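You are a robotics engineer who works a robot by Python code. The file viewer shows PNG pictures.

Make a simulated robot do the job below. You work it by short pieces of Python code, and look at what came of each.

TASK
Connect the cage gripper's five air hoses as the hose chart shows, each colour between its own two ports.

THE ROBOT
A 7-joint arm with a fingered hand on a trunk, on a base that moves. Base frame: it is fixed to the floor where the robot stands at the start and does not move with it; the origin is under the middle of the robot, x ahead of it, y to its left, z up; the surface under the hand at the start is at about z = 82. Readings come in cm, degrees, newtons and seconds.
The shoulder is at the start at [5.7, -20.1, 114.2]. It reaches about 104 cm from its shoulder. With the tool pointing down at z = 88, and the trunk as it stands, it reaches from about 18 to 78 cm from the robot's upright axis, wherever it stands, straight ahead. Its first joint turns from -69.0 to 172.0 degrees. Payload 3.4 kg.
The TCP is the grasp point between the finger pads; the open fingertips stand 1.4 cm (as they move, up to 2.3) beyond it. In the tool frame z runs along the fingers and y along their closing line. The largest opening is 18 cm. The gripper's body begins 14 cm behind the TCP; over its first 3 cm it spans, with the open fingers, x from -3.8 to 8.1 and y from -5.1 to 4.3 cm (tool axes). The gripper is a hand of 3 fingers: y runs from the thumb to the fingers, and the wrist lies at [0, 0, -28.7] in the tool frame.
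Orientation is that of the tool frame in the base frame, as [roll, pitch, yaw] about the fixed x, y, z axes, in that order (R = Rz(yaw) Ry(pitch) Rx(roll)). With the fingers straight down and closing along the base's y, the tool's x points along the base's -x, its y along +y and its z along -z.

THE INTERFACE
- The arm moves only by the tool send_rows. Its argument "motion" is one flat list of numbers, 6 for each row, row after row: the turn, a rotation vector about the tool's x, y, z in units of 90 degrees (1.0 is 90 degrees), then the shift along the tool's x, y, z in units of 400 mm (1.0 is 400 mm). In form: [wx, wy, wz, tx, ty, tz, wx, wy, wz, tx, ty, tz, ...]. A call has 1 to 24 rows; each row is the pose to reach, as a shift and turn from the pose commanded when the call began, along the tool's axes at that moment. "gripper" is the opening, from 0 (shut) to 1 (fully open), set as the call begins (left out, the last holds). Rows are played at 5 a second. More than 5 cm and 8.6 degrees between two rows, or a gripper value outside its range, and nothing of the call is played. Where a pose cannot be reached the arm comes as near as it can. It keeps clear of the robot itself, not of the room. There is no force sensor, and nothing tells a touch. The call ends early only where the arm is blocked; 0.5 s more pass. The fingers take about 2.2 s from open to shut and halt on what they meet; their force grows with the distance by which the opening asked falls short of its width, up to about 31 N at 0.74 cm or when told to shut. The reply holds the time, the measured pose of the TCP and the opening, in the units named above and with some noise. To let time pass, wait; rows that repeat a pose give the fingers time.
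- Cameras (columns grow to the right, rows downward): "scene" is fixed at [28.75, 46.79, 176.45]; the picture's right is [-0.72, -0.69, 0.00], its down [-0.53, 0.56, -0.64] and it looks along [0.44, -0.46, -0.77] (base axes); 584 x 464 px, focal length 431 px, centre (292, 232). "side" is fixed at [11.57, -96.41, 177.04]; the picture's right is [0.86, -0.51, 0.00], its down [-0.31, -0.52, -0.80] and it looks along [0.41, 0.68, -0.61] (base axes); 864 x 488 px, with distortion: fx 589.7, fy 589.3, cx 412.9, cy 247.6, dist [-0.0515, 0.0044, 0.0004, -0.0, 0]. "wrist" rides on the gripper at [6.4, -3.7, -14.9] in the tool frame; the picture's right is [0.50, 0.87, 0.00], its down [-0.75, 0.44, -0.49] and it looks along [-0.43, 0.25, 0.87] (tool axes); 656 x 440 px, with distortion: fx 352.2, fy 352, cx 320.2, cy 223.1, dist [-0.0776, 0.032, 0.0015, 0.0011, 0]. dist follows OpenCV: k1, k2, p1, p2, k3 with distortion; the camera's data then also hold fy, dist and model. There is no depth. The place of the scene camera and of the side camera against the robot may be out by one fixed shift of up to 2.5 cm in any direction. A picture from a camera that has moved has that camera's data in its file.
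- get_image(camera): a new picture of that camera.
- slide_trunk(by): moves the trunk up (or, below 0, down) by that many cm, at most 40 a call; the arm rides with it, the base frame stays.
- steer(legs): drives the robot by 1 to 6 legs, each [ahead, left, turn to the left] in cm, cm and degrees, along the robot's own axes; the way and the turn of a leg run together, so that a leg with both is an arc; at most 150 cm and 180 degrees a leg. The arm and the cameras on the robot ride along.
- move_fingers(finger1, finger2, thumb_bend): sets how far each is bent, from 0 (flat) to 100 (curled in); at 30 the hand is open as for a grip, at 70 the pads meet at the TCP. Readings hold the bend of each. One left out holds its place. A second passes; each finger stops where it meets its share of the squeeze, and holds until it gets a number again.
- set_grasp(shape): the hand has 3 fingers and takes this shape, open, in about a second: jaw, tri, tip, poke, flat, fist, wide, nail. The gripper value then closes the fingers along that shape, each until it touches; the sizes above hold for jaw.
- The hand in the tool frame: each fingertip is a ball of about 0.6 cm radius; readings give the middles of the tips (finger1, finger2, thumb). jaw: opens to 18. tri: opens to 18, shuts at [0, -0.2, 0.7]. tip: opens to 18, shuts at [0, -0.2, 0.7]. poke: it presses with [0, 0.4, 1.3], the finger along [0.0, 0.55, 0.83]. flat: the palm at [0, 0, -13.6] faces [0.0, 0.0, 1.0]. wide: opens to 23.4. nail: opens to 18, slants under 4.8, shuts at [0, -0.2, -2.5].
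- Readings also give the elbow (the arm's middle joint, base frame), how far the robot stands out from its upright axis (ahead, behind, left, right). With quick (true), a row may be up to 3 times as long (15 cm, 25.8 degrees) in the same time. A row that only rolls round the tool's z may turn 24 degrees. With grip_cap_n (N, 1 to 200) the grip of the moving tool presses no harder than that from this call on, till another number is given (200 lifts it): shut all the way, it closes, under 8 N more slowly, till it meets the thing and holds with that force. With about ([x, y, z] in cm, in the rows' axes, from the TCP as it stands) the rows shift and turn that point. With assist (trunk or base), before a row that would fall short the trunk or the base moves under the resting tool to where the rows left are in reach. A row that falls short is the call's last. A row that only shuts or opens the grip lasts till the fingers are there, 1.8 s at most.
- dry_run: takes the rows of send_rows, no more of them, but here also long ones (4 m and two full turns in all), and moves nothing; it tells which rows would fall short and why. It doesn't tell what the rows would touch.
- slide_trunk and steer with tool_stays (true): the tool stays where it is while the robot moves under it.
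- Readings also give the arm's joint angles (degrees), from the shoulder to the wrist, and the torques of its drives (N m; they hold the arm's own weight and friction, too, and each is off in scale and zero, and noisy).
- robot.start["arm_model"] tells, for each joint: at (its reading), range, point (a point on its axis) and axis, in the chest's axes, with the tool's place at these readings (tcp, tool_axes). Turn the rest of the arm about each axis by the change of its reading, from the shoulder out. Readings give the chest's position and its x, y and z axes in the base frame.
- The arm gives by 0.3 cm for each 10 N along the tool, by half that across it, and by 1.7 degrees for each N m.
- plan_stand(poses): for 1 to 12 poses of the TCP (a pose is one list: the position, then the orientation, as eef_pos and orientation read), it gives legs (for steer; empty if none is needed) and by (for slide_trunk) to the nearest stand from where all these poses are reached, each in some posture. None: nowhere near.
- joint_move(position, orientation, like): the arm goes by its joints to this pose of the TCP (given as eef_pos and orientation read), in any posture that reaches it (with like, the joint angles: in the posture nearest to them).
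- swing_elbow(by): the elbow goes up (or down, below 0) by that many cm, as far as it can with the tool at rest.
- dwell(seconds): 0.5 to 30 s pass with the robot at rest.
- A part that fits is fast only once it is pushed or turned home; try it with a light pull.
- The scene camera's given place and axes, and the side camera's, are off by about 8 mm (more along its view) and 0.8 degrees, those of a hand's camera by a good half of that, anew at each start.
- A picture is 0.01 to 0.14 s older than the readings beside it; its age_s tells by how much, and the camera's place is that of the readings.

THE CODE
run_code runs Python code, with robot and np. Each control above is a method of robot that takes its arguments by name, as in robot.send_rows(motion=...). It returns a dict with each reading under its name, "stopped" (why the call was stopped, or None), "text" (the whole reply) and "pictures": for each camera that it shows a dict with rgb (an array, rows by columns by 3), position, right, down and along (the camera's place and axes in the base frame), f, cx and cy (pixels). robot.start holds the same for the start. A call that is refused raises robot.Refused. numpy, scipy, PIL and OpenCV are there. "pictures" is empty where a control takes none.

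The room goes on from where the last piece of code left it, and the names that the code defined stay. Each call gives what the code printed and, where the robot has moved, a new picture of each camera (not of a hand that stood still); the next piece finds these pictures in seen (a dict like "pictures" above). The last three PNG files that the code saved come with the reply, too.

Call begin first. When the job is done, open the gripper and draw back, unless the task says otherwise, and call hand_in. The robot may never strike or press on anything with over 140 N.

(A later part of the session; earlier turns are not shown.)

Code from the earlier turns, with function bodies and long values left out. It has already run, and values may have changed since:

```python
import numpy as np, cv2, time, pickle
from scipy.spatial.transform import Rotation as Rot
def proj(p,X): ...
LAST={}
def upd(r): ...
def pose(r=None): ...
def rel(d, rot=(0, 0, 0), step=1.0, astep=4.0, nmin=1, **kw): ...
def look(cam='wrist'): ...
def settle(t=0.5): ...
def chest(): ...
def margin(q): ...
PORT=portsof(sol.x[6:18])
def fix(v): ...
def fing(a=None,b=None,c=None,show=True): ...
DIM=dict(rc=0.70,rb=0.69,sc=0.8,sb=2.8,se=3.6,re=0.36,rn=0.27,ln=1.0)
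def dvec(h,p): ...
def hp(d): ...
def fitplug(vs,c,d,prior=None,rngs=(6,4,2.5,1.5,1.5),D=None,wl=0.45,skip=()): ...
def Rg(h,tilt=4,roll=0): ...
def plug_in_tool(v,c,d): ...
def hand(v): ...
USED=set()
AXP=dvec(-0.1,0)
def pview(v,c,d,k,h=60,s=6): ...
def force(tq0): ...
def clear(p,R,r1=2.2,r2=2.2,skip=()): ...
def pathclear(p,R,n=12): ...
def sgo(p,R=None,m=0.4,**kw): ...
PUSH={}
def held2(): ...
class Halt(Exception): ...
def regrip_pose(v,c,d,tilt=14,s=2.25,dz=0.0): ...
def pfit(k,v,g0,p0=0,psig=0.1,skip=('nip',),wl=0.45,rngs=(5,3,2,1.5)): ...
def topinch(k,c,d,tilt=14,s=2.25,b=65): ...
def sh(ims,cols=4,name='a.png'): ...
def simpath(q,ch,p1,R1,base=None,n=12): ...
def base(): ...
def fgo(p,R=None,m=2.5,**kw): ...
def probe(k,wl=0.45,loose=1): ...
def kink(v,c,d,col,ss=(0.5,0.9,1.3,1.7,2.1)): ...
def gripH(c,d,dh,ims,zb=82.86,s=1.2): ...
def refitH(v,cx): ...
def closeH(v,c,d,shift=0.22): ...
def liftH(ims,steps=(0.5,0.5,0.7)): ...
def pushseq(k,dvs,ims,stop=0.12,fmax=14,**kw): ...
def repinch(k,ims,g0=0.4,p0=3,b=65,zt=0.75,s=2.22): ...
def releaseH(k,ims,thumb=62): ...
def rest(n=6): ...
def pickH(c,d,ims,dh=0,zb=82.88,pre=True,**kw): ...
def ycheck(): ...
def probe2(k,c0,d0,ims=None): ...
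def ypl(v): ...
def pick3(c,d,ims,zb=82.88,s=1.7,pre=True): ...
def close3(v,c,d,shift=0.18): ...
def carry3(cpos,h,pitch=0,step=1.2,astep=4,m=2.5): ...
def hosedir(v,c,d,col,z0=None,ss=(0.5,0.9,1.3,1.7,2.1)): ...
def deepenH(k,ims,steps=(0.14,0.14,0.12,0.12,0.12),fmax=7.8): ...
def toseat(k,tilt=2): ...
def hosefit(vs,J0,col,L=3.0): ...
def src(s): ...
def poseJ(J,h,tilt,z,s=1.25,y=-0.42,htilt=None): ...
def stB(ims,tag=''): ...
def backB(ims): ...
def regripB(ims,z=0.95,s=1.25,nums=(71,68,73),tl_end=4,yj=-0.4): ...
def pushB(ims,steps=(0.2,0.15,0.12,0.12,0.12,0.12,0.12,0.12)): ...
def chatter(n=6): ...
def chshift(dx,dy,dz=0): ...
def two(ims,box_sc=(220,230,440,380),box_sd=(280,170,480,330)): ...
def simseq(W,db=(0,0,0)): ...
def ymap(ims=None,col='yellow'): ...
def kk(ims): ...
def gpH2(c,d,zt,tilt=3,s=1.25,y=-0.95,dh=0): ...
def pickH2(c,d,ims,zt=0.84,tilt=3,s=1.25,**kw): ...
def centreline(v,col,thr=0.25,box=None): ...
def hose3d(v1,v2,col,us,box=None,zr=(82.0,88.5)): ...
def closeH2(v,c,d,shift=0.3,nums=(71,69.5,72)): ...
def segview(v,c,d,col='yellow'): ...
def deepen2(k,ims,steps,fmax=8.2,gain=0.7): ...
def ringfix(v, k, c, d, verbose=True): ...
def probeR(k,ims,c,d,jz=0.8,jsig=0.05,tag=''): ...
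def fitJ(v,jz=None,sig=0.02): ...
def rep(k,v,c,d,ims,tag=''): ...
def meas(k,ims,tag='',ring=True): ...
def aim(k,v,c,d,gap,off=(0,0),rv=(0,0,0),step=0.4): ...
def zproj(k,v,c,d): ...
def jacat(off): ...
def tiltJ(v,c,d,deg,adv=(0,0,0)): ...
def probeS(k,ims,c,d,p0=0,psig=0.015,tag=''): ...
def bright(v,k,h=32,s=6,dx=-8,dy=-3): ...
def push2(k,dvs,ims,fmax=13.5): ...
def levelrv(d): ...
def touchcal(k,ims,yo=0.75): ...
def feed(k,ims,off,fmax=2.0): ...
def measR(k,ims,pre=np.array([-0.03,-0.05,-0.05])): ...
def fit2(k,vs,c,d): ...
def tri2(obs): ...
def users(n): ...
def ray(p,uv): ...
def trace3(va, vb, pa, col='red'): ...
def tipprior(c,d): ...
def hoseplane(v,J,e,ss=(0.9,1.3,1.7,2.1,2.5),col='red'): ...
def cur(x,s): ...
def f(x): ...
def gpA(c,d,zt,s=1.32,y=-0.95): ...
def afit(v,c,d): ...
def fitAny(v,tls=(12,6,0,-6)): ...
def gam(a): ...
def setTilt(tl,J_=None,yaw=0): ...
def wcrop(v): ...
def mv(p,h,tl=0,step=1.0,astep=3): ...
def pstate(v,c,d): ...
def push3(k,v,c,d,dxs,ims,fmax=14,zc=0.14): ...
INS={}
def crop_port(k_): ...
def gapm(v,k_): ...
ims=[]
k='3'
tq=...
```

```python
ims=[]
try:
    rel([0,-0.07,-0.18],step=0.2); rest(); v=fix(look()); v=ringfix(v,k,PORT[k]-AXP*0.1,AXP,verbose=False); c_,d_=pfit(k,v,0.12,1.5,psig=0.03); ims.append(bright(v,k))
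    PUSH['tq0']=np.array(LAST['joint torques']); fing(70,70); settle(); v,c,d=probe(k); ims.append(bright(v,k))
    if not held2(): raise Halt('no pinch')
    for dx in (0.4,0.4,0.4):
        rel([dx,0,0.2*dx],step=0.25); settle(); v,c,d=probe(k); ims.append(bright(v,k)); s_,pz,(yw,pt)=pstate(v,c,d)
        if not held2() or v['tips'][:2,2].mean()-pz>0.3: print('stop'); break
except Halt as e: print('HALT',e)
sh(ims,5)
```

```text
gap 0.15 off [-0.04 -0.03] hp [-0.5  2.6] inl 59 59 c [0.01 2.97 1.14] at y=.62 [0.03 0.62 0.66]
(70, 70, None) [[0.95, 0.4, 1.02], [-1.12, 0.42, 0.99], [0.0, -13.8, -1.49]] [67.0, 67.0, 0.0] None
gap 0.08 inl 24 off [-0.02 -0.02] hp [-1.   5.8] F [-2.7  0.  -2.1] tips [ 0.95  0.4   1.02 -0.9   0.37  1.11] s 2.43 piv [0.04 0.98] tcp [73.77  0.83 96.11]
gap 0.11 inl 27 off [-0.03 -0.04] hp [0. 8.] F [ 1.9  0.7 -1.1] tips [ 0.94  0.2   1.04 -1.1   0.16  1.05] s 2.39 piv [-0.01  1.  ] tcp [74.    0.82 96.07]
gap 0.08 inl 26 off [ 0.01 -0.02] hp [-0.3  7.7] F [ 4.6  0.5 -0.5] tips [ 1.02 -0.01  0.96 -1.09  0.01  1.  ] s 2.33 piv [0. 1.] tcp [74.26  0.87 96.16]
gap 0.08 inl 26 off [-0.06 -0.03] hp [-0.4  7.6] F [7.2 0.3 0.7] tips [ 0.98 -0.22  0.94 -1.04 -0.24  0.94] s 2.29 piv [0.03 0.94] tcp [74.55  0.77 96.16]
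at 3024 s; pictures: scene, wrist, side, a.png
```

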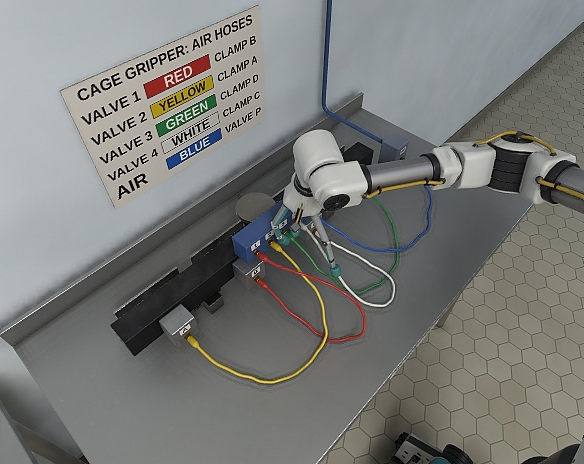

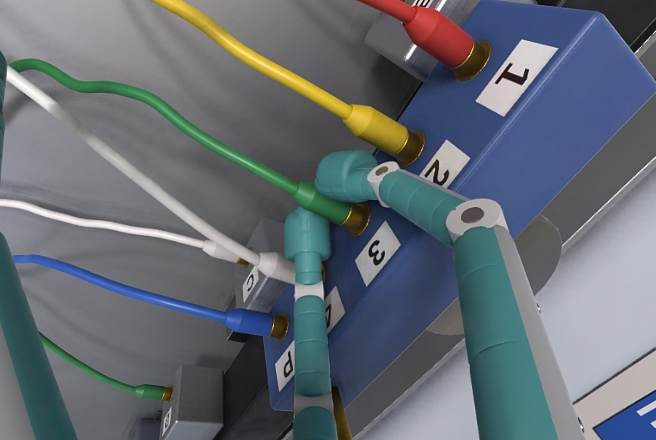

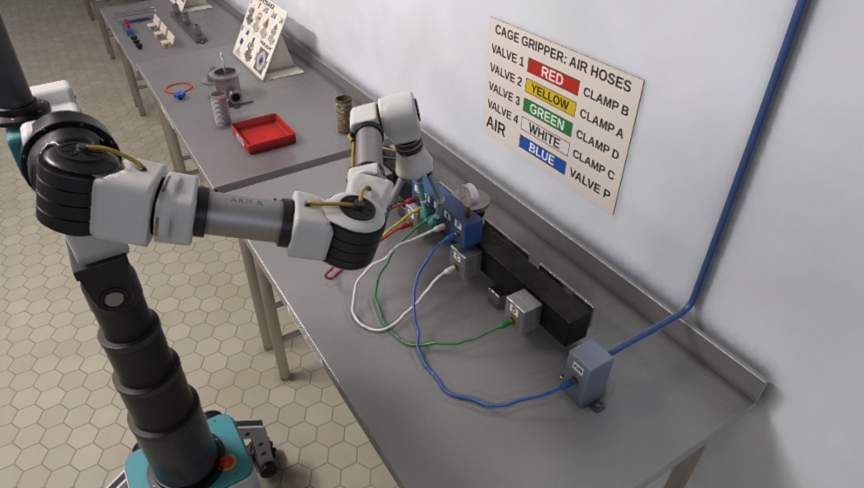

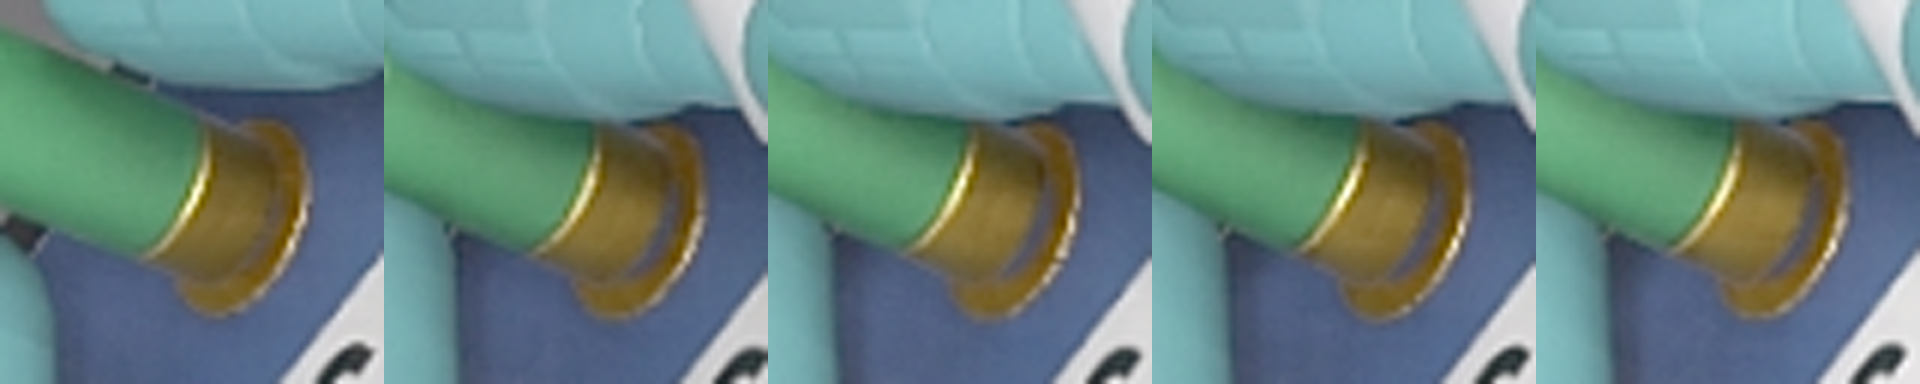

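```python
ims=[]
try:
    for dv in ([0,0,0.15],[0,0,0.13],[0.3,0,0.08]):
        rel(dv,step=0.25); settle(); v,c,d=probe(k); ims.append(bright(v,k)); s_,pz,(yw,pt)=pstate(v,c,d)
        if not held2() or v['tips'][:2,2].mean()-pz>0.3 or pt<0: print('stop'); break
except Halt as e: print('HALT',e)
sh(ims,4)
```

```text
gap 0.07 inl 23 off [-0.06 -0.02] hp [-0.4  5.8] F [7.1 0.5 1.1] tips [ 0.98 -0.22  0.94 -1.04 -0.24  0.94] s 2.27 piv [0.01 0.97] tcp [74.54  0.8  96.27]
gap 0.08 inl 25 off [-0.06 -0.01] hp [-0.2  4.1] F [7.  0.6 1.3] tips [ 0.98 -0.22  0.94 -1.04 -0.26  0.95] s 2.27 piv [-0.  1.] tcp [74.53  0.8  96.38]
gap -0.07 inl 22 off [-0.02 -0.01] hp [0.4 4.4] F [9.2 0.3 1.1] tips [ 1.03 -0.39  0.9  -1.02 -0.34  0.91] s 2.24 piv [-0.02  1.02] tcp [74.82  0.83 96.42]
at 3028 s; pictures: scene, wrist, side, a.png
```

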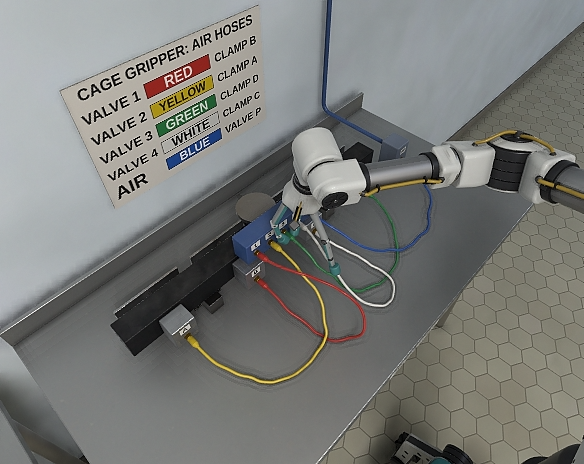

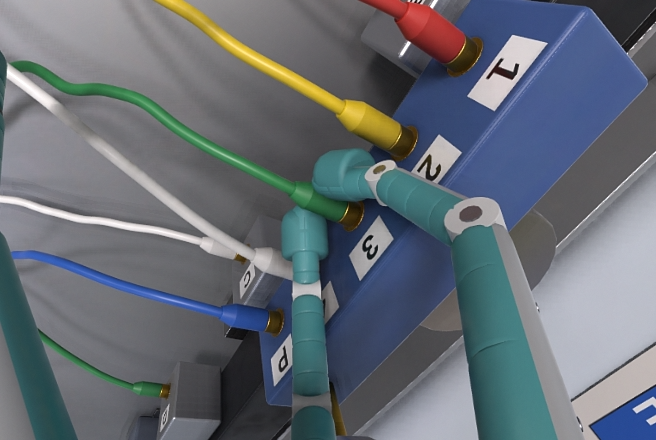

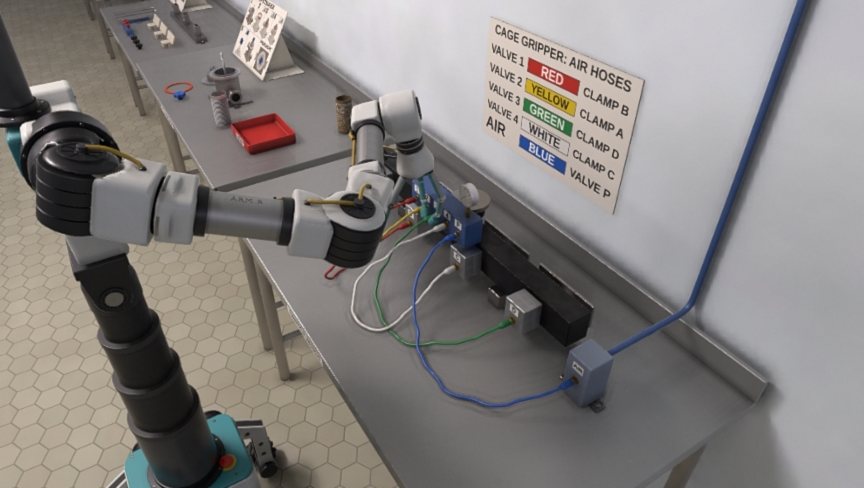

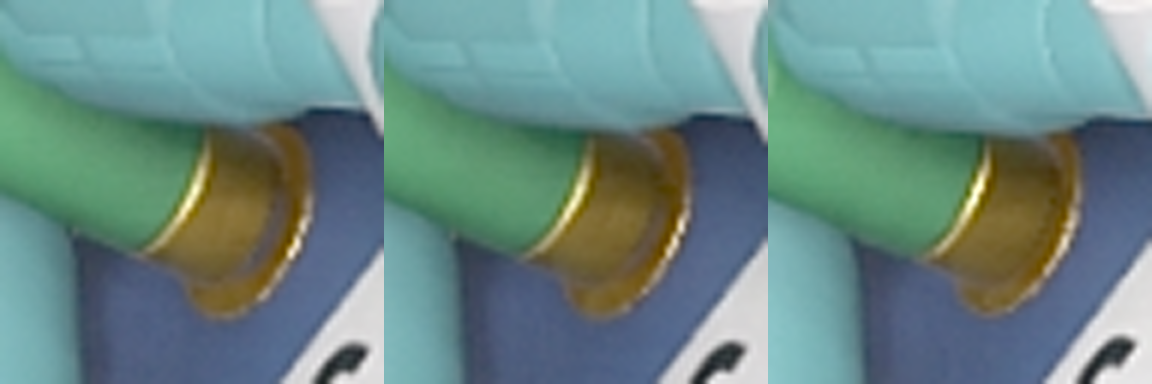

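```python
ims=[]
try:
    for dv in ([0.1,0,0.13],[0.2,0,0.1],[0.15,0,0.03]):
        rel(dv,step=0.25); settle(); v,c,d=probe(k); ims.append(bright(v,k)); s_,pz,(yw,pt)=pstate(v,c,d)
        if not held2() or v['tips'][:2,2].mean()-pz>0.3 or pz>1.15 or pt<-1.5 or PUSH['F']>11.5: print('stop'); break
except Halt as e: print('HALT',e)
sh(ims,4)
```

```text
gap -0.01 inl 21 off [-0.05 -0.01] hp [0.1 2.5] F [9.7 0.5 1.6] tips [ 1.03 -0.39  0.9  -0.9  -0.45  0.9 ] s 2.21 piv [-0.03  1.02] tcp [74.82  0.82 96.51]
gap -0.10 inl 23 off [-0.11  0.02] hp [0.9 2.1] F [10.2  0.3  2. ] tips [ 0.97 -0.52  0.91 -1.07 -0.53  0.95] s 2.19 piv [-0.08  1.08] tcp [75.02  0.79 96.65]
gap -0.08 inl 22 off [-0.07  0.02] hp [0.5 0.7] F [10.4  0.6  2. ] tips [ 0.97 -0.52  0.91 -1.01 -0.61  0.95] s 2.05 piv [-0.03  1.08] tcp [75.17  0.78 96.7 ]
at 3031 s; pictures: scene, wrist, side, a.png
```

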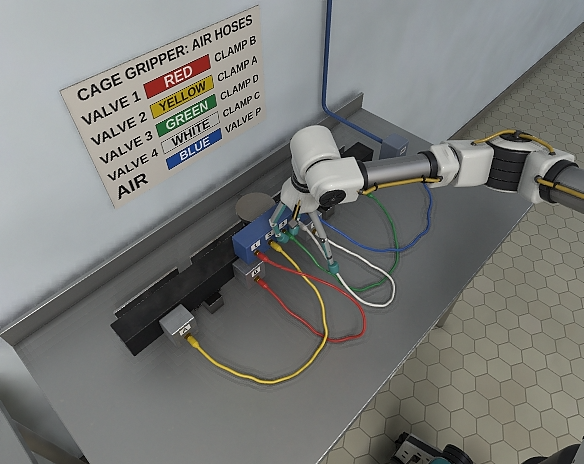

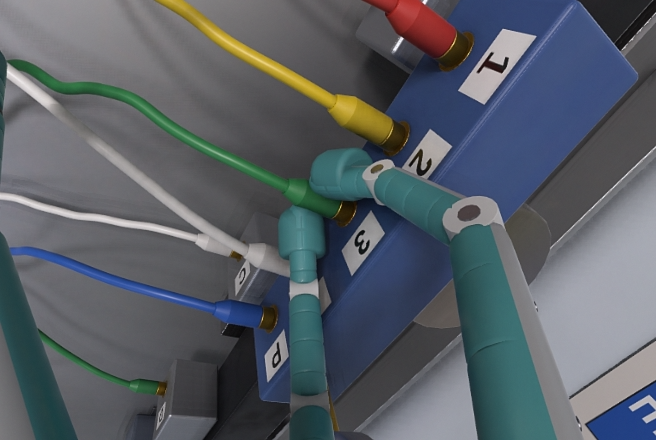

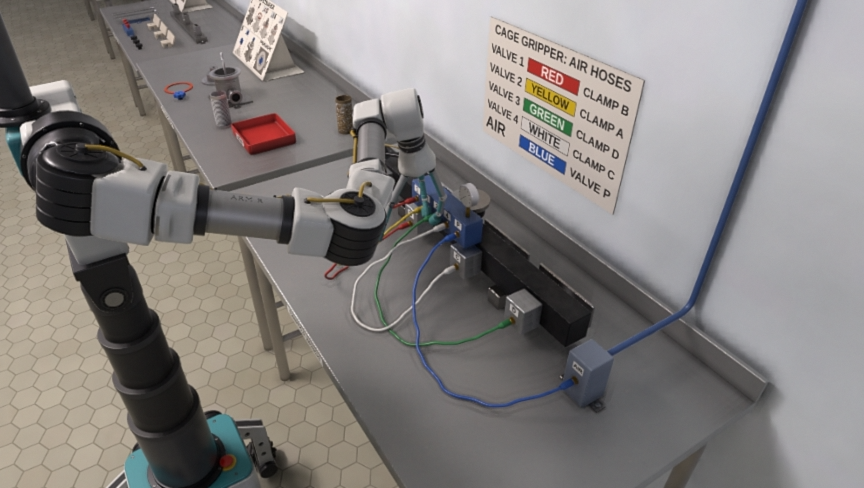

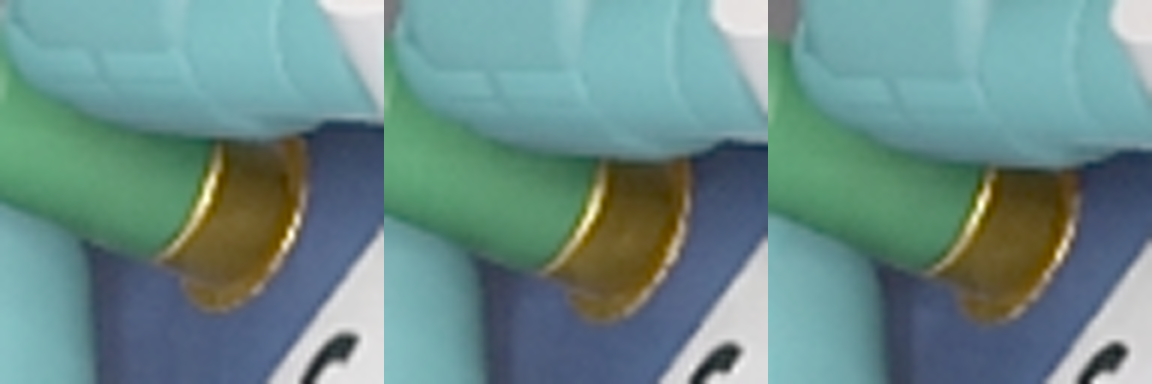

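```python
ims=[]
try:
    for i in range(4):
        rel([-0.4,0,-0.1],step=0.3); settle(); v,c,d=probe(k)
        if not held2() or PUSH['F']<-3: break
    ims.append(bright(v,k))
    fing(66.5,66.5,show=False); rel([-0.15,0,0],step=0.3); fing(65.3,65.3,show=False); rest(); v=fix(look()); ims.append(bright(v,k))
    print(gapm(v,k)[:3]); USED.add(k)
    rel([-0.8,0,3.2],step=1.0); rel([-4,0,4],step=1.2)
except Halt as e: print('HALT',e)
sh(ims,4)
```

```text
gap 0.03 inl 20 off [-0.05  0.01] hp [-0.1  0.1] F [5.6 0.  1.8] tips [ 0.97 -0.52  0.91 -0.96 -0.49  0.84] s 2.09 piv [-0.01  1.07] tcp [74.96  0.82 96.69]
gap -0.02 inl 21 off [ 0.01 -0.03] hp [0.9 2.2] F [ 2.9 -0.3  0.5] tips [ 1.04 -0.14  0.91 -0.98 -0.28  0.94] s 2.08 piv [0.01 1.11] tcp [74.74  0.81 96.54]
gap -0.08 inl 19 off [-0.04 -0.01] hp [0.2 1.7] F [-0.2 -0.2 -1. ] tips [ 0.95 -0.02  0.98 -1.05 -0.06  0.96] s 2.20 piv [-0.    1.12] tcp [74.5   0.8  96.55]
gap -0.04 inl 20 off [-0.07  0.02] hp [-0.4  3. ] F [-2.8 -0.5 -1.1] tips [ 0.99  0.25  1.02 -1.04  0.34  1.02] s 2.18 piv [-0.    1.19] tcp [74.15  0.79 96.52]
(0.09, [-1.4, 0.5], 33)
at 3042 s; pictures: scene, wrist, side, a.png
```

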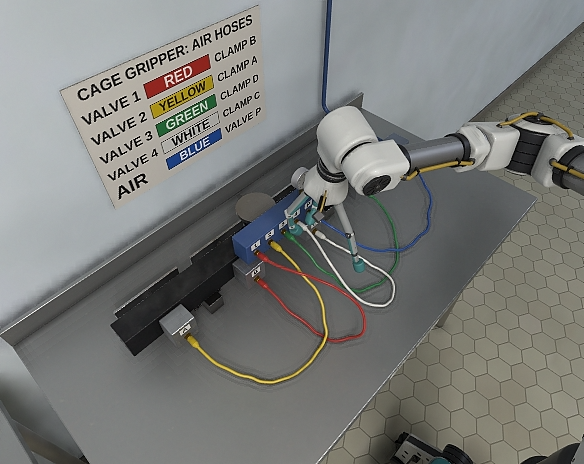

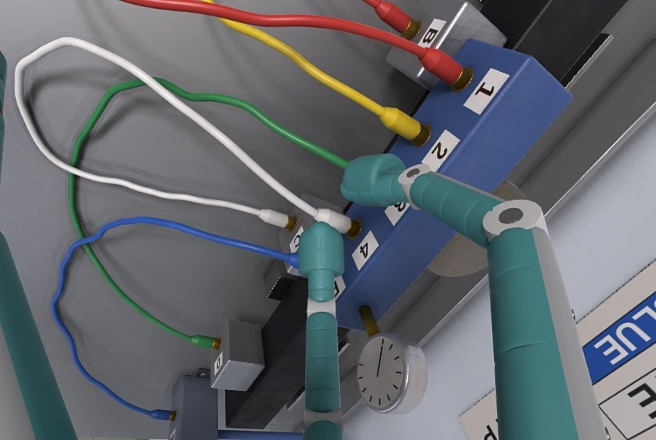

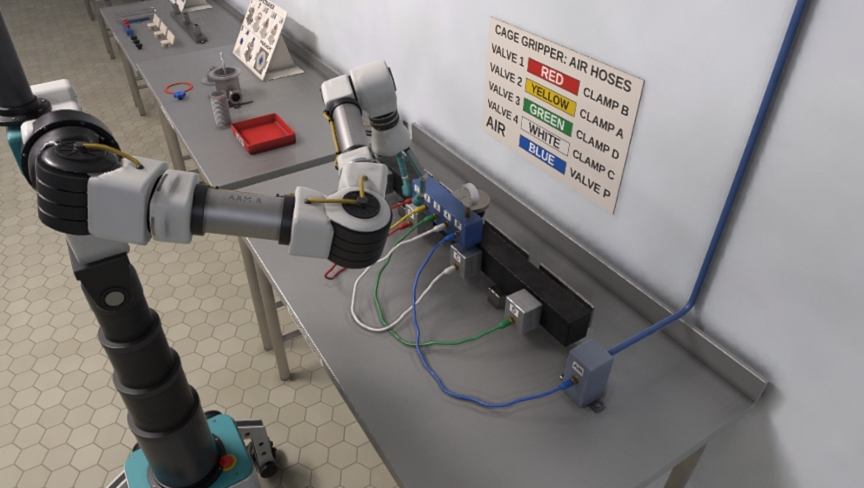

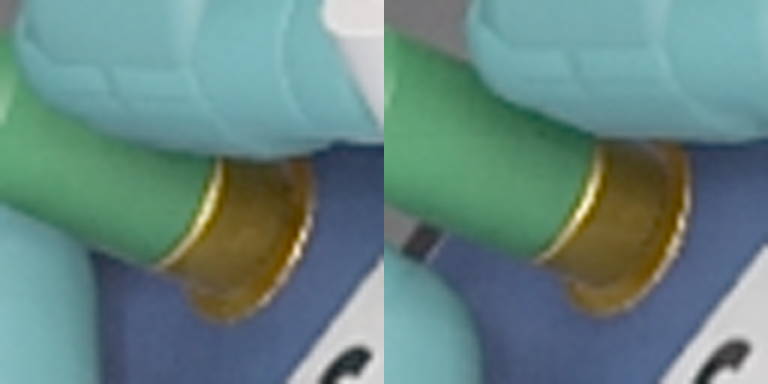

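```python
k='B'; USED.discard('B')
def RB(roll,tilt=14): return Rot.from_euler('x',-roll,degrees=True).as_matrix()@Rg(0,tilt)
cB=PORT[k]-AXP*0.12; dB=AXP.copy()
def pB(R,s=2.3,zt=0.76): return cB-dB*s-R@np.array([0,0.62,zt])
for roll in (40,45,50,55):
    for tilt in (14,18):
        R=RB(roll,tilt); p=pB(R)
        print(roll,tilt,np.round(p,1),clear(p,R),'| in',clear(p+[0.6,0,0],R)[:2],'| up3',clear(p-R[:,2]*3,R)[0],'up7',clear(p-R[:,2]*7,R)[0])
R=RB(50); p=pB(R)
q=np.array(LAST['joint angles']); ch=chest()
for db in ((0,20,0),(2,25,0),(2,32,0),(4,38,0)):
    ch2=(ch[0]+np.array(db),ch[1]); bb=base()+[db[0],db[1],0]
    q1,w,e=simpath(q,ch2,np.array([66,20,101.]),Rg(0,14),bb); q2,w2,e2=simpath(q1,ch2,p-R[:,2]*8,R,bb); q3,w3,e3=simpath(q2,ch2,p+[1.3,0,0],R,bb)
    print(db,np.round(q3),w3,np.round([e,e2,e3],3),np.round(margin(q3)))
```

```text
40 14 [72.7 11.6 88. ] [(0.52, 'plug1', 23), (0.53, 'clampB', 3), (2.01, 'valve', 21)] | in [(-0.07, 'clampB', 3), (0.52, 'plug1', 23)] | up3 (1.3, 'clampB', 19) up7 (2.84, 'plug1', 19)
40 18 [72.7 11.6 87.9] [(0.54, 'plug1', 23), (0.61, 'clampB', 3), (2.28, 'valve', 20)] | in [(0.01, 'clampB', 3), (0.54, 'plug1', 23)] | up3 (1.43, 'plug1', 20) up7 (2.93, 'plug1', 19)
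45 14 [72.7 11.7 87.9] [(0.53, 'clampB', 3), (1.07, 'plug1', 22), (2.01, 'valve', 21)] | in [(-0.07, 'clampB', 3), (1.07, 'plug1', 22)] | up3 (1.29, 'clampB', 19) up7 (3.03, 'clampB', 17)
45 18 [72.7 11.6 87.9] [(0.61, 'clampB', 3), (1.08, 'plug1', 22), (2.27, 'valve', 20)] | in [(0.01, 'clampB', 3), (1.08, 'plug1', 22)] | up3 (1.57, 'clampB', 19) up7 (3.42, 'clampB', 17)
50 14 [72.7 11.7 87.9] [(0.53, 'clampB', 3), (1.57, 'plug1', 22), (2.01, 'valve', 21)] | in [(-0.07, 'clampB', 3), (1.41, 'valve', 21)] | up3 (1.28, 'clampB', 19) up7 (2.99, 'clampB', 17)
50 18 [72.7 11.7 87.9] [(0.61, 'clampB', 3), (1.58, 'plug1', 22), (2.27, 'valve', 20)] | in [(0.01, 'clampB', 3), (1.58, 'plug1', 22)] | up3 (1.56, 'clampB', 19) up7 (3.39, 'clampB', 17)
55 14 [72.7 11.7 87.9] [(0.53, 'clampB', 3), (2.01, 'valve', 21), (2.05, 'plug1', 21)] | in [(-0.07, 'clampB', 3), (1.41, 'valve', 21)] | up3 (1.27, 'clampB', 19) up7 (3.03, 'clampB', 17)
55 18 [72.7 11.7 87.8] [(0.61, 'clampB', 3), (2.06, 'plug1', 21), (2.27, 'valve', 20)] | in [(0.01, 'clampB', 3), (1.69, 'valve', 21)] | up3 (1.55, 'clampB', 19) up7 (3.42, 'clampB', 17)
(0, 20, 0) [  70.    5. -109.   62.   46. -102.   61.] (2.3, 'top') [0. 0. 0.] [100.  28.  38.  60. 118.  13. 111.]
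(2, 25, 0) [  70.   14. -107.   73.   43. -104.   63.] (2.3, 'top') [0. 0. 0.] [100.  37.  40.  71. 121.  11. 109.]
(2, 32, 0) [  68.   23. -104.   78.   38. -103.   60.] (2.3, 'top') [0. 0. 0.] [102.  46.  43.  66. 126.  12. 112.]
(4, 38, 0) [  66.   32. -102.   85.   33. -102.   58.] (2.3, 'top') [0. 0. 0.] [104.  55.  45.  59. 131.  13. 114.]
at 3042 s; pictures: none, as the robot has not moved
```

```python
ims=[]
R=RB(48,16); p=pB(R)
try:
    if not sgo(np.array([64,1,105.]),Rg(0,14),step=1.5): raise Halt('m')
    r=robot.steer(legs=[[1.5,25,0]]); upd(r); print(r['stopped'],pose()[0],base()); rest()
    if not fgo(np.array([66,23,100.]),RB(30,16),step=1.5,astep=4): raise Halt('m')
    print('path',pathclear(p-R[:,2]*8,R))
    if not fgo(p-R[:,2]*8,R,m=2,step=1.2,astep=4): raise Halt('m')
    rest(); v=fix(look()); c_,d_=pfit(k,v,0.12,1,psig=0.03); ims.append(pview(v,c_,d_,k,45,4))
except Halt as e: print('HALT',e)
sh(ims,4)
```

```text
None [ 65.48  26.58 104.94] [ 7.44 32.7   0.  ]
sim [  77.   20.  -91.  105.   56. -115.   77.] (15.8, 'top') 0.000
   at [ 65.9  23.3 100.1] [87.0, 19.8, -102.3, 106.3, 64.8, -107.1, 82.7] [46.59, 3.1, 130.0] [(16.0, 'top'), (34.2, 'wall')]
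path (3.89, 'clampB', 17)
sim [  82.   13. -116.   88.   57. -106.   75.] (7.5, 'top') 0.000
   at [70.4 17.4 92.9] [86.7, 10.3, -121.0, 88.2, 62.9, -102.7, 77.1] [47.87, 8.91, 128.73] [(7.9, 'top'), (29.3, 'wall')]
gap 0.10 off [-0.01 -0.06] hp [-0.1  2.7] inl 29 29 c [-0.1   2.8   9.44] at y=.62 [-0.01  0.62  8.89]
at 3053 s; pictures: scene, wrist, side, a.png
```

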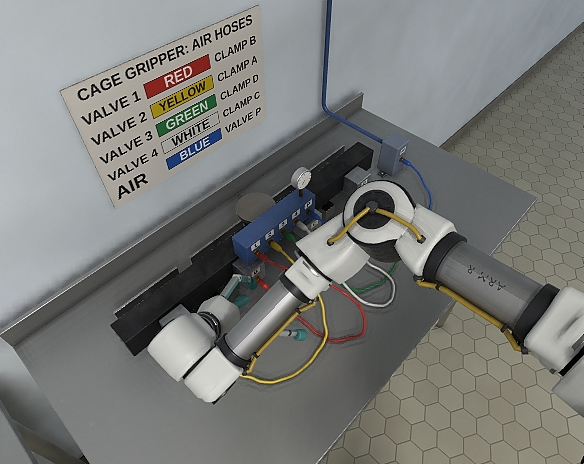

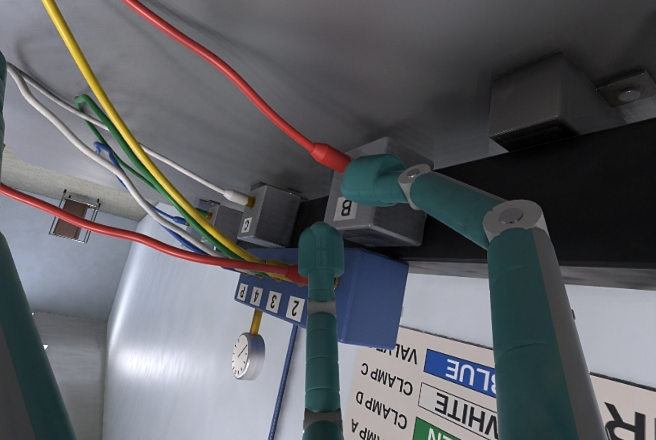

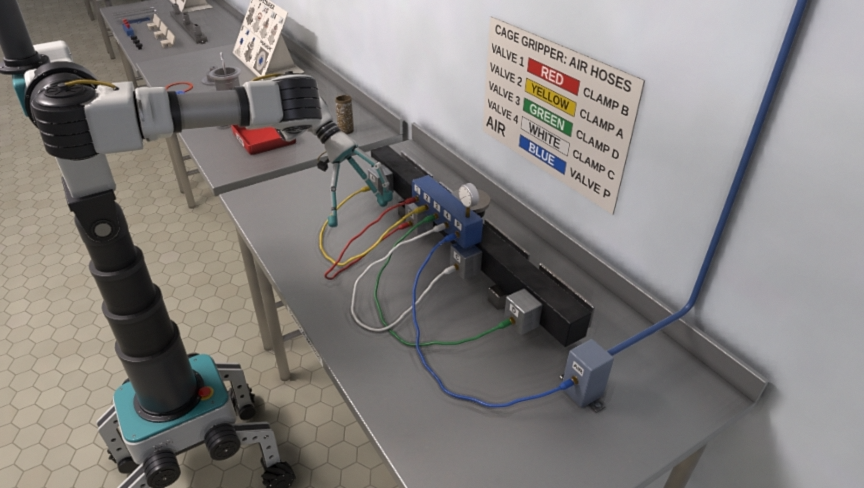

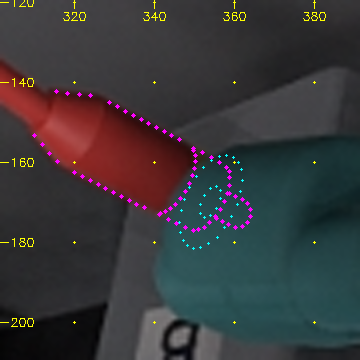

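```python
ims=[]
try:
    if not sgo(p-R[:,2]*2.0,R,step=1.0,m=0.2): raise Halt('m')
    rest(); tq=np.array(LAST['joint torques']); v=fix(look()); c_,d_=pfit(k,v,0.12,1,psig=0.03); ims.append(pview(v,c_,d_,k,45,4))
    for up in (0.6,0.0):
        t,Rh=hand(v); ct,dt=plug_in_tool(v,c_,d_); g=ct+dt*(0.62-ct[1])/dt[1]
        mvv=Rh@np.array([g[0],ct[1]-2.92,0])+Rh[:,2]*(g[2]-0.74-up); print('move',mvv)
        if np.abs(mvv).max()>2: raise Halt('odd')
        rel(mvv,step=0.4); rest(); settle(); v=fix(look()); c_,d_=pfit(k,v,0.12,1,psig=0.03); ims.append(pview(v,c_,d_,k,45,4)); print(force(tq)[:3],np.ravel(LAST['fingertips']),clear(*pose()))
    ims.append(cv2.resize(bright(v,k),(360,360)))
except Halt as e: print('HALT',e)
sh(ims,4)
```

```text
gap -0.03 off [-0.02 -0.04] hp [1.3 3.4] inl 39 39 c [0.05 2.64 3.39] at y=.62 [0.11 0.62 2.93]
move [ 0.167 -1.127 -1.153]
gap -0.11 off [ 0.02 -0.01] hp [1.5 3.5] inl 46 47 c [-0.05  2.92  1.89] at y=.62 [0.01 0.62 1.38]
[-0.345  0.407  0.239] [  1.52   0.87   0.75  -1.54   0.77   0.74   0.   -13.8   -1.49] [(0.55, 'clampB', 3), (1.64, 'plug1', 21), (2.08, 'valve', 20)]
move [ 0.174 -0.45  -0.42 ]
gap 0.04 off [-0.02 -0.07] hp [0.5 3. ] inl 55 55 c [-0.04  2.87  1.22] at y=.62 [0.03 0.62 0.67]
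[ 0.073 -0.155 -0.03 ] [  1.52   0.87   0.75  -1.54   0.77   0.74   0.   -13.8   -1.49] [(0.49, 'clampB', 3), (1.41, 'plug1', 22), (2.08, 'valve', 21)]
at 3059 s; pictures: scene, wrist, side, a.png
```

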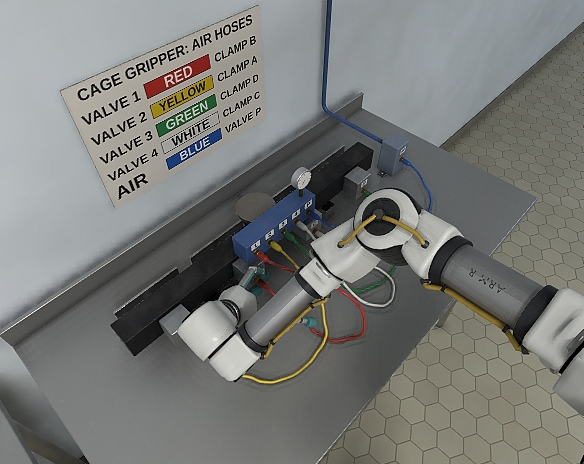

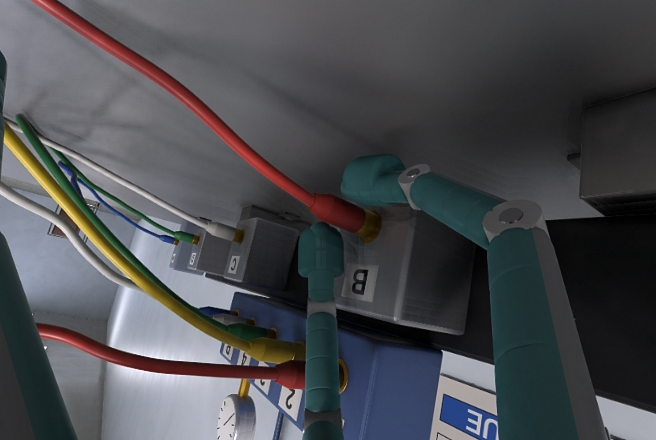

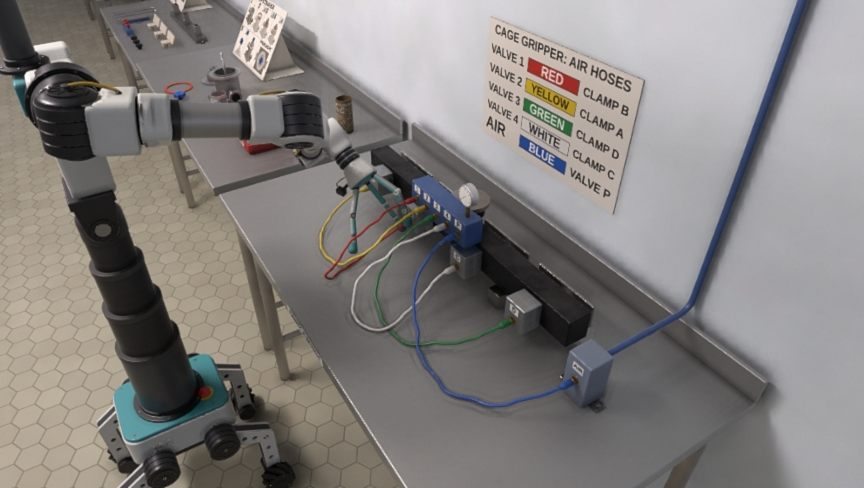

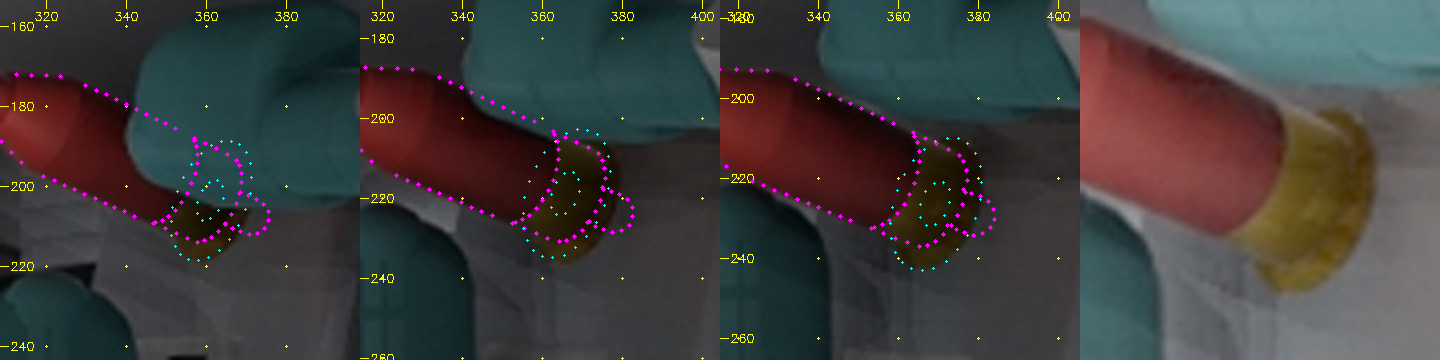

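```python
ims=[]; UP=np.array([0,np.sin(np.radians(48)),np.cos(np.radians(48))])
try:
    rel(UP*0.04+[-0.05,0,0],step=0.2); rest()
    PUSH['tq0']=np.array(LAST['joint torques']); fing(70,70); settle(); v,c,d=probe(k); ims.append(bright(v,k))
    if not held2(): raise Halt('no pinch')
    for dx in (0.4,0.4,0.35):
        rel(np.array([dx,0,0.03])+UP*0.2*dx,step=0.25); settle(); v,c,d=probe(k); ims.append(bright(v,k)); s_,pz,(yw,pt)=pstate(v,c,d)
        if not held2() or v['tips'][:2,2].mean()-pz>0.28: print('stop'); break
except Halt as e: print('HALT',e)
sh(ims,4)
```

```text
(70, 70, None) [[1.11, 0.43, 0.96], [-0.99, 0.37, 0.98], [0.0, -13.8, -1.49]] [67.0, 68.0, 0.0] None
gap 0.10 inl 29 off [ 0.02 -0.04] hp [-1.6  2.8] F [-3.5 -1.  -0.3] tips [ 1.11  0.43  0.96 -0.99  0.37  0.98] s 2.26 piv [0.08 0.69] tcp [72.91 11.7  87.79]
gap 0.04 inl 28 off [-0.03 -0.05] hp [-1.3  1.8] F [ 1.6 -1.3  0.5] tips [ 1.08  0.15  0.92 -1.08  0.18  0.87] s 2.24 piv [0.12 0.62] tcp [73.22 11.61 87.85]
gap 0.11 inl 28 off [-0.02 -0.05] hp [-0.6  1.4] F [ 4.4 -0.1  0.5] tips [ 1.1   0.09  0.95 -0.88  0.01  0.82] s 2.10 piv [0.15 0.59] tcp [73.44 11.57 87.89]
stop
at 3065 s; pictures: scene, wrist, side, a.png
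```

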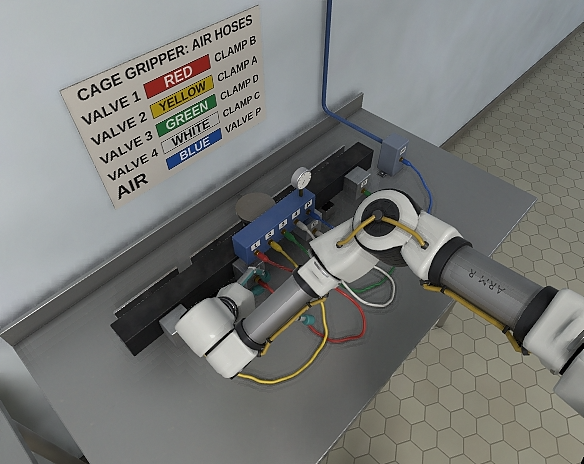

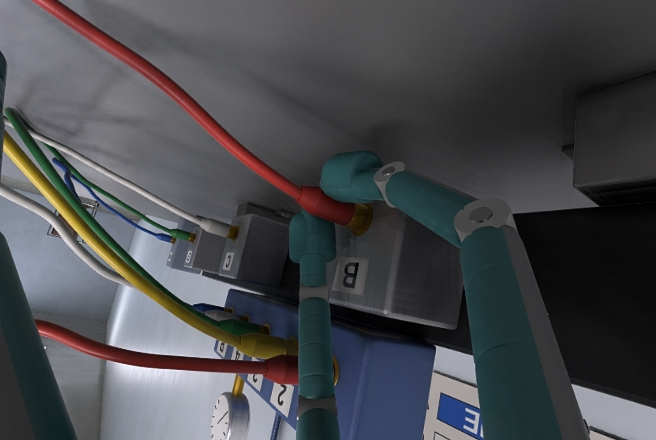

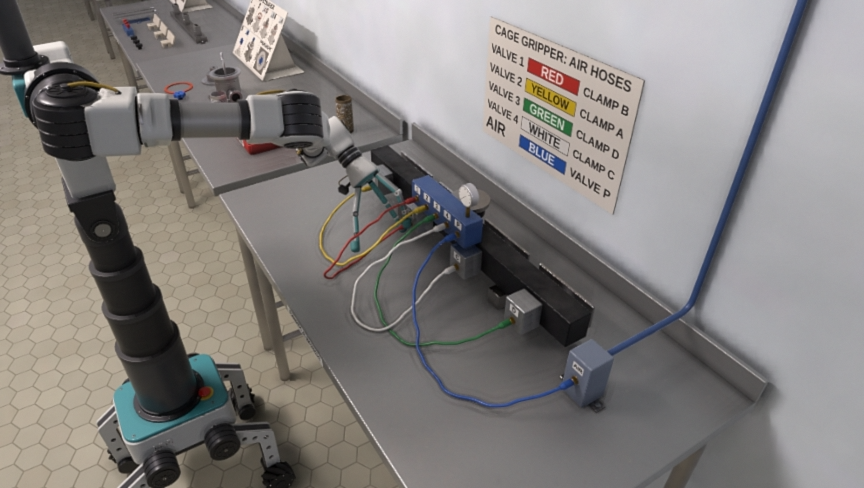

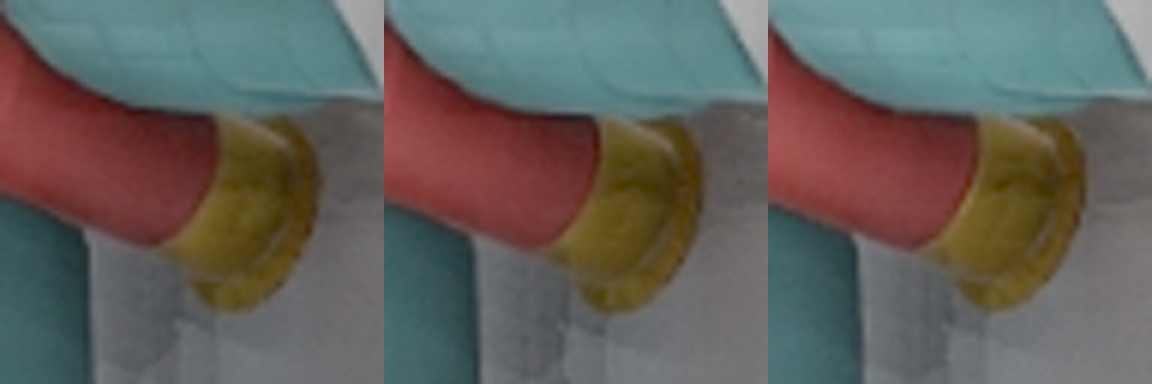

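```python
ims=[]
try:
    rel(np.array([-0.6,0,-0.03])-UP*0.12,step=0.3); settle()
    fing(66,66,show=False); rel([-0.3,0,0],step=0.3); fing(65.3,65.3,show=False); rel(UP*0.1+[0,0.03,0],step=0.2); rest(); settle()
    v=fix(look()); v=ringfix(v,k,PORT[k]-AXP*0.1,AXP); c_,d_=pfit(k,v,0.12,1,psig=0.03); ims.append(bright(v,k))
    PUSH['tq0']=np.array(LAST['joint torques']); fing(70,70); settle(); v,c,d=probe(k); ims.append(bright(v,k))
    if not held2(): raise Halt('no pinch')
    for dx in (0.4,0.4,0.35):
        rel(np.array([dx,0,0.02])+UP*0.2*dx,step=0.25); settle(); v,c,d=probe(k); ims.append(bright(v,k)); s_,pz,(yw,pt)=pstate(v,c,d)
        if not held2() or v['tips'][:2,2].mean()-pz>0.28: print('stop'); break
except Halt as e: print('HALT',e)
sh(ims,5)
```

```text
ringfix 0.50 px [-0.6  3.2] 3
gap 0.03 off [ 0.05 -0.22] hp [4.5 3.1] inl 43 43 c [0.   2.96 1.49] at y=.62 [-0.03  0.62  1.05]
(70, 70, None) [[0.98, 0.35, 0.9], [-1.08, 0.36, 0.97], [0.0, -13.8, -1.49]] [68.0, 68.0, 0.0] None
gap 0.06 inl 22 off [-0.03 -0.05] hp [1.5 3. ] F [-3.3 -1.5 -0.9] tips [ 0.98  0.35  0.9  -1.08  0.36  0.97] s 2.34 piv [0.07 1.  ] tcp [72.85 11.75 87.97]
gap -0.00 inl 19 off [-0.04 -0.03] hp [-0.   2.9] F [ 0.8 -2.6 -0.7] tips [ 0.99  0.16  0.88 -0.92  0.21  0.92] s 2.28 piv [0.05 0.95] tcp [73.14 11.83 87.98]
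gap 0.05 inl 21 off [-0.05 -0.05] hp [0.8 3.1] F [ 4.  -1.6 -1.1] tips [ 1.05  0.04  0.82 -1.05 -0.06  0.71] s 2.20 piv [0.03 0.91] tcp [73.38 11.8  87.96]
gap 0.05 inl 19 off [-0.02 -0.08] hp [0.5 3.3] F [ 6.1 -0.7  0. ] tips [ 1.01 -0.19  0.84 -0.95 -0.3   0.79] s 2.21 piv [0.05 0.89] tcp [73.61 11.88 87.96]
at 3077 s; pictures: scene, wrist, side, a.png
```

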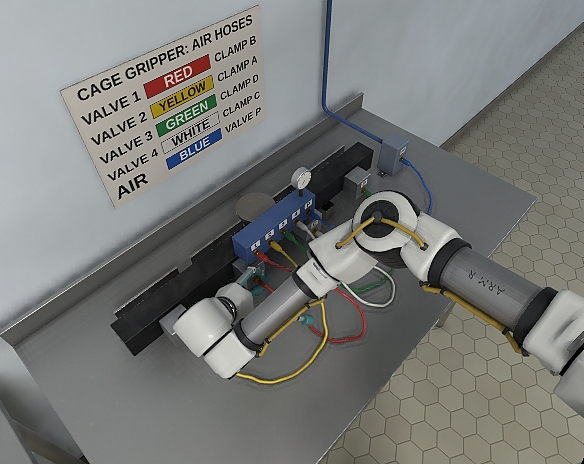

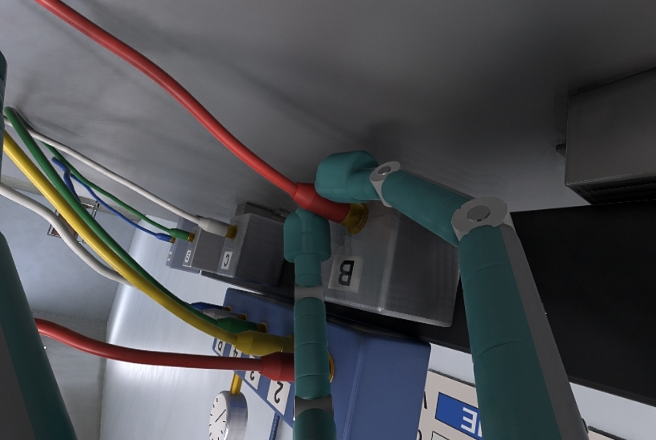

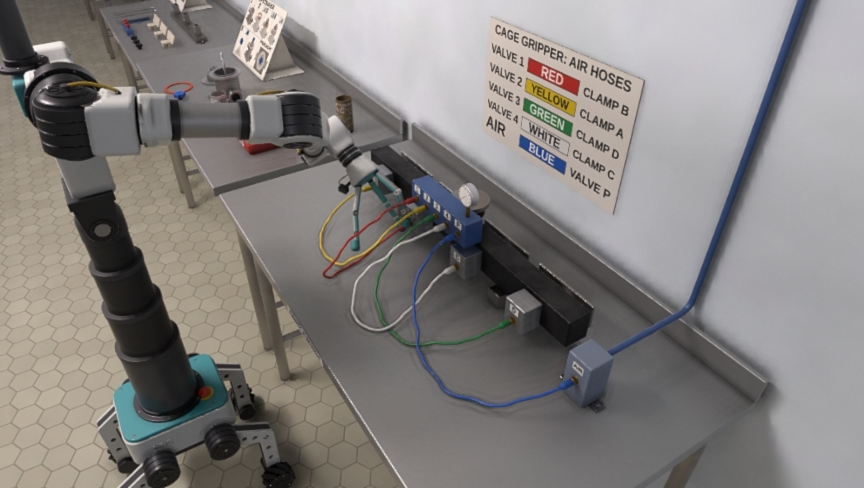

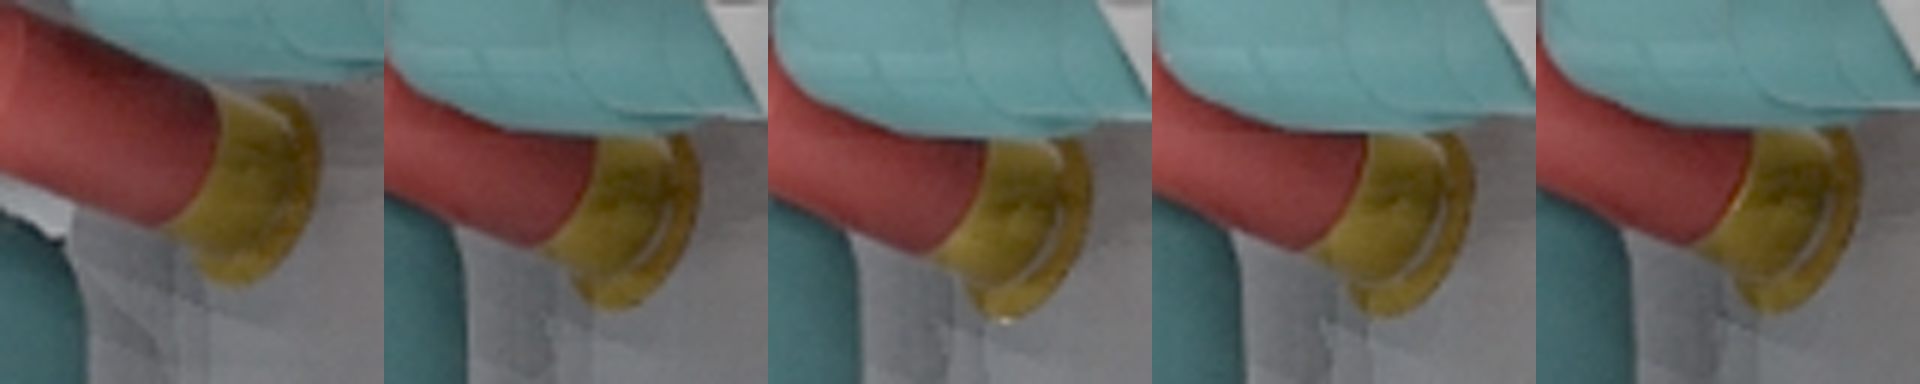

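```python
ims=[]
try:
    for dx,u in ((0.25,0.15),(0.3,0.1),(0.25,0.06)):
        rel(np.array([dx,0,0.04])+UP*u,step=0.25); settle(); v,c,d=probe(k); ims.append(bright(v,k)); s_,pz,(yw,pt)=pstate(v,c,d)
        if not held2() or v['tips'][:2,2].mean()-pz>0.28 or pz>1.15 or s_<1.8 or PUSH['F']>11.5: print('stop'); break
except Halt as e: print('HALT',e)
sh(ims,4)
```

```text
gap -0.03 inl 24 off [-0.01 -0.1 ] hp [4.5 3.8] F [ 7.7 -0.3  0.1] tips [ 1.06 -0.31  0.84 -1.01 -0.45  0.84] s 2.26 piv [-0.02  1.02] tcp [73.76 11.88 87.97]
gap -0.02 inl 21 off [-0.01 -0.03] hp [2.6 2. ] F [ 9.4 -0.9  0.8] tips [ 1.04 -0.51  0.64 -1.03 -0.52  0.67] s 2.18 piv [0.02 0.95] tcp [73.96 11.91 88.13]
gap 0.00 inl 19 off [-0.04 -0.05] hp [-0.4  0.4] F [11.  -0.5  0.1] tips [ 0.97 -0.61  0.72 -1.   -0.53  0.67] s 2.08 piv [0.   0.95] tcp [74.07 12.03 88.16]
at 3080 s; pictures: scene, wrist, side, a.png
```

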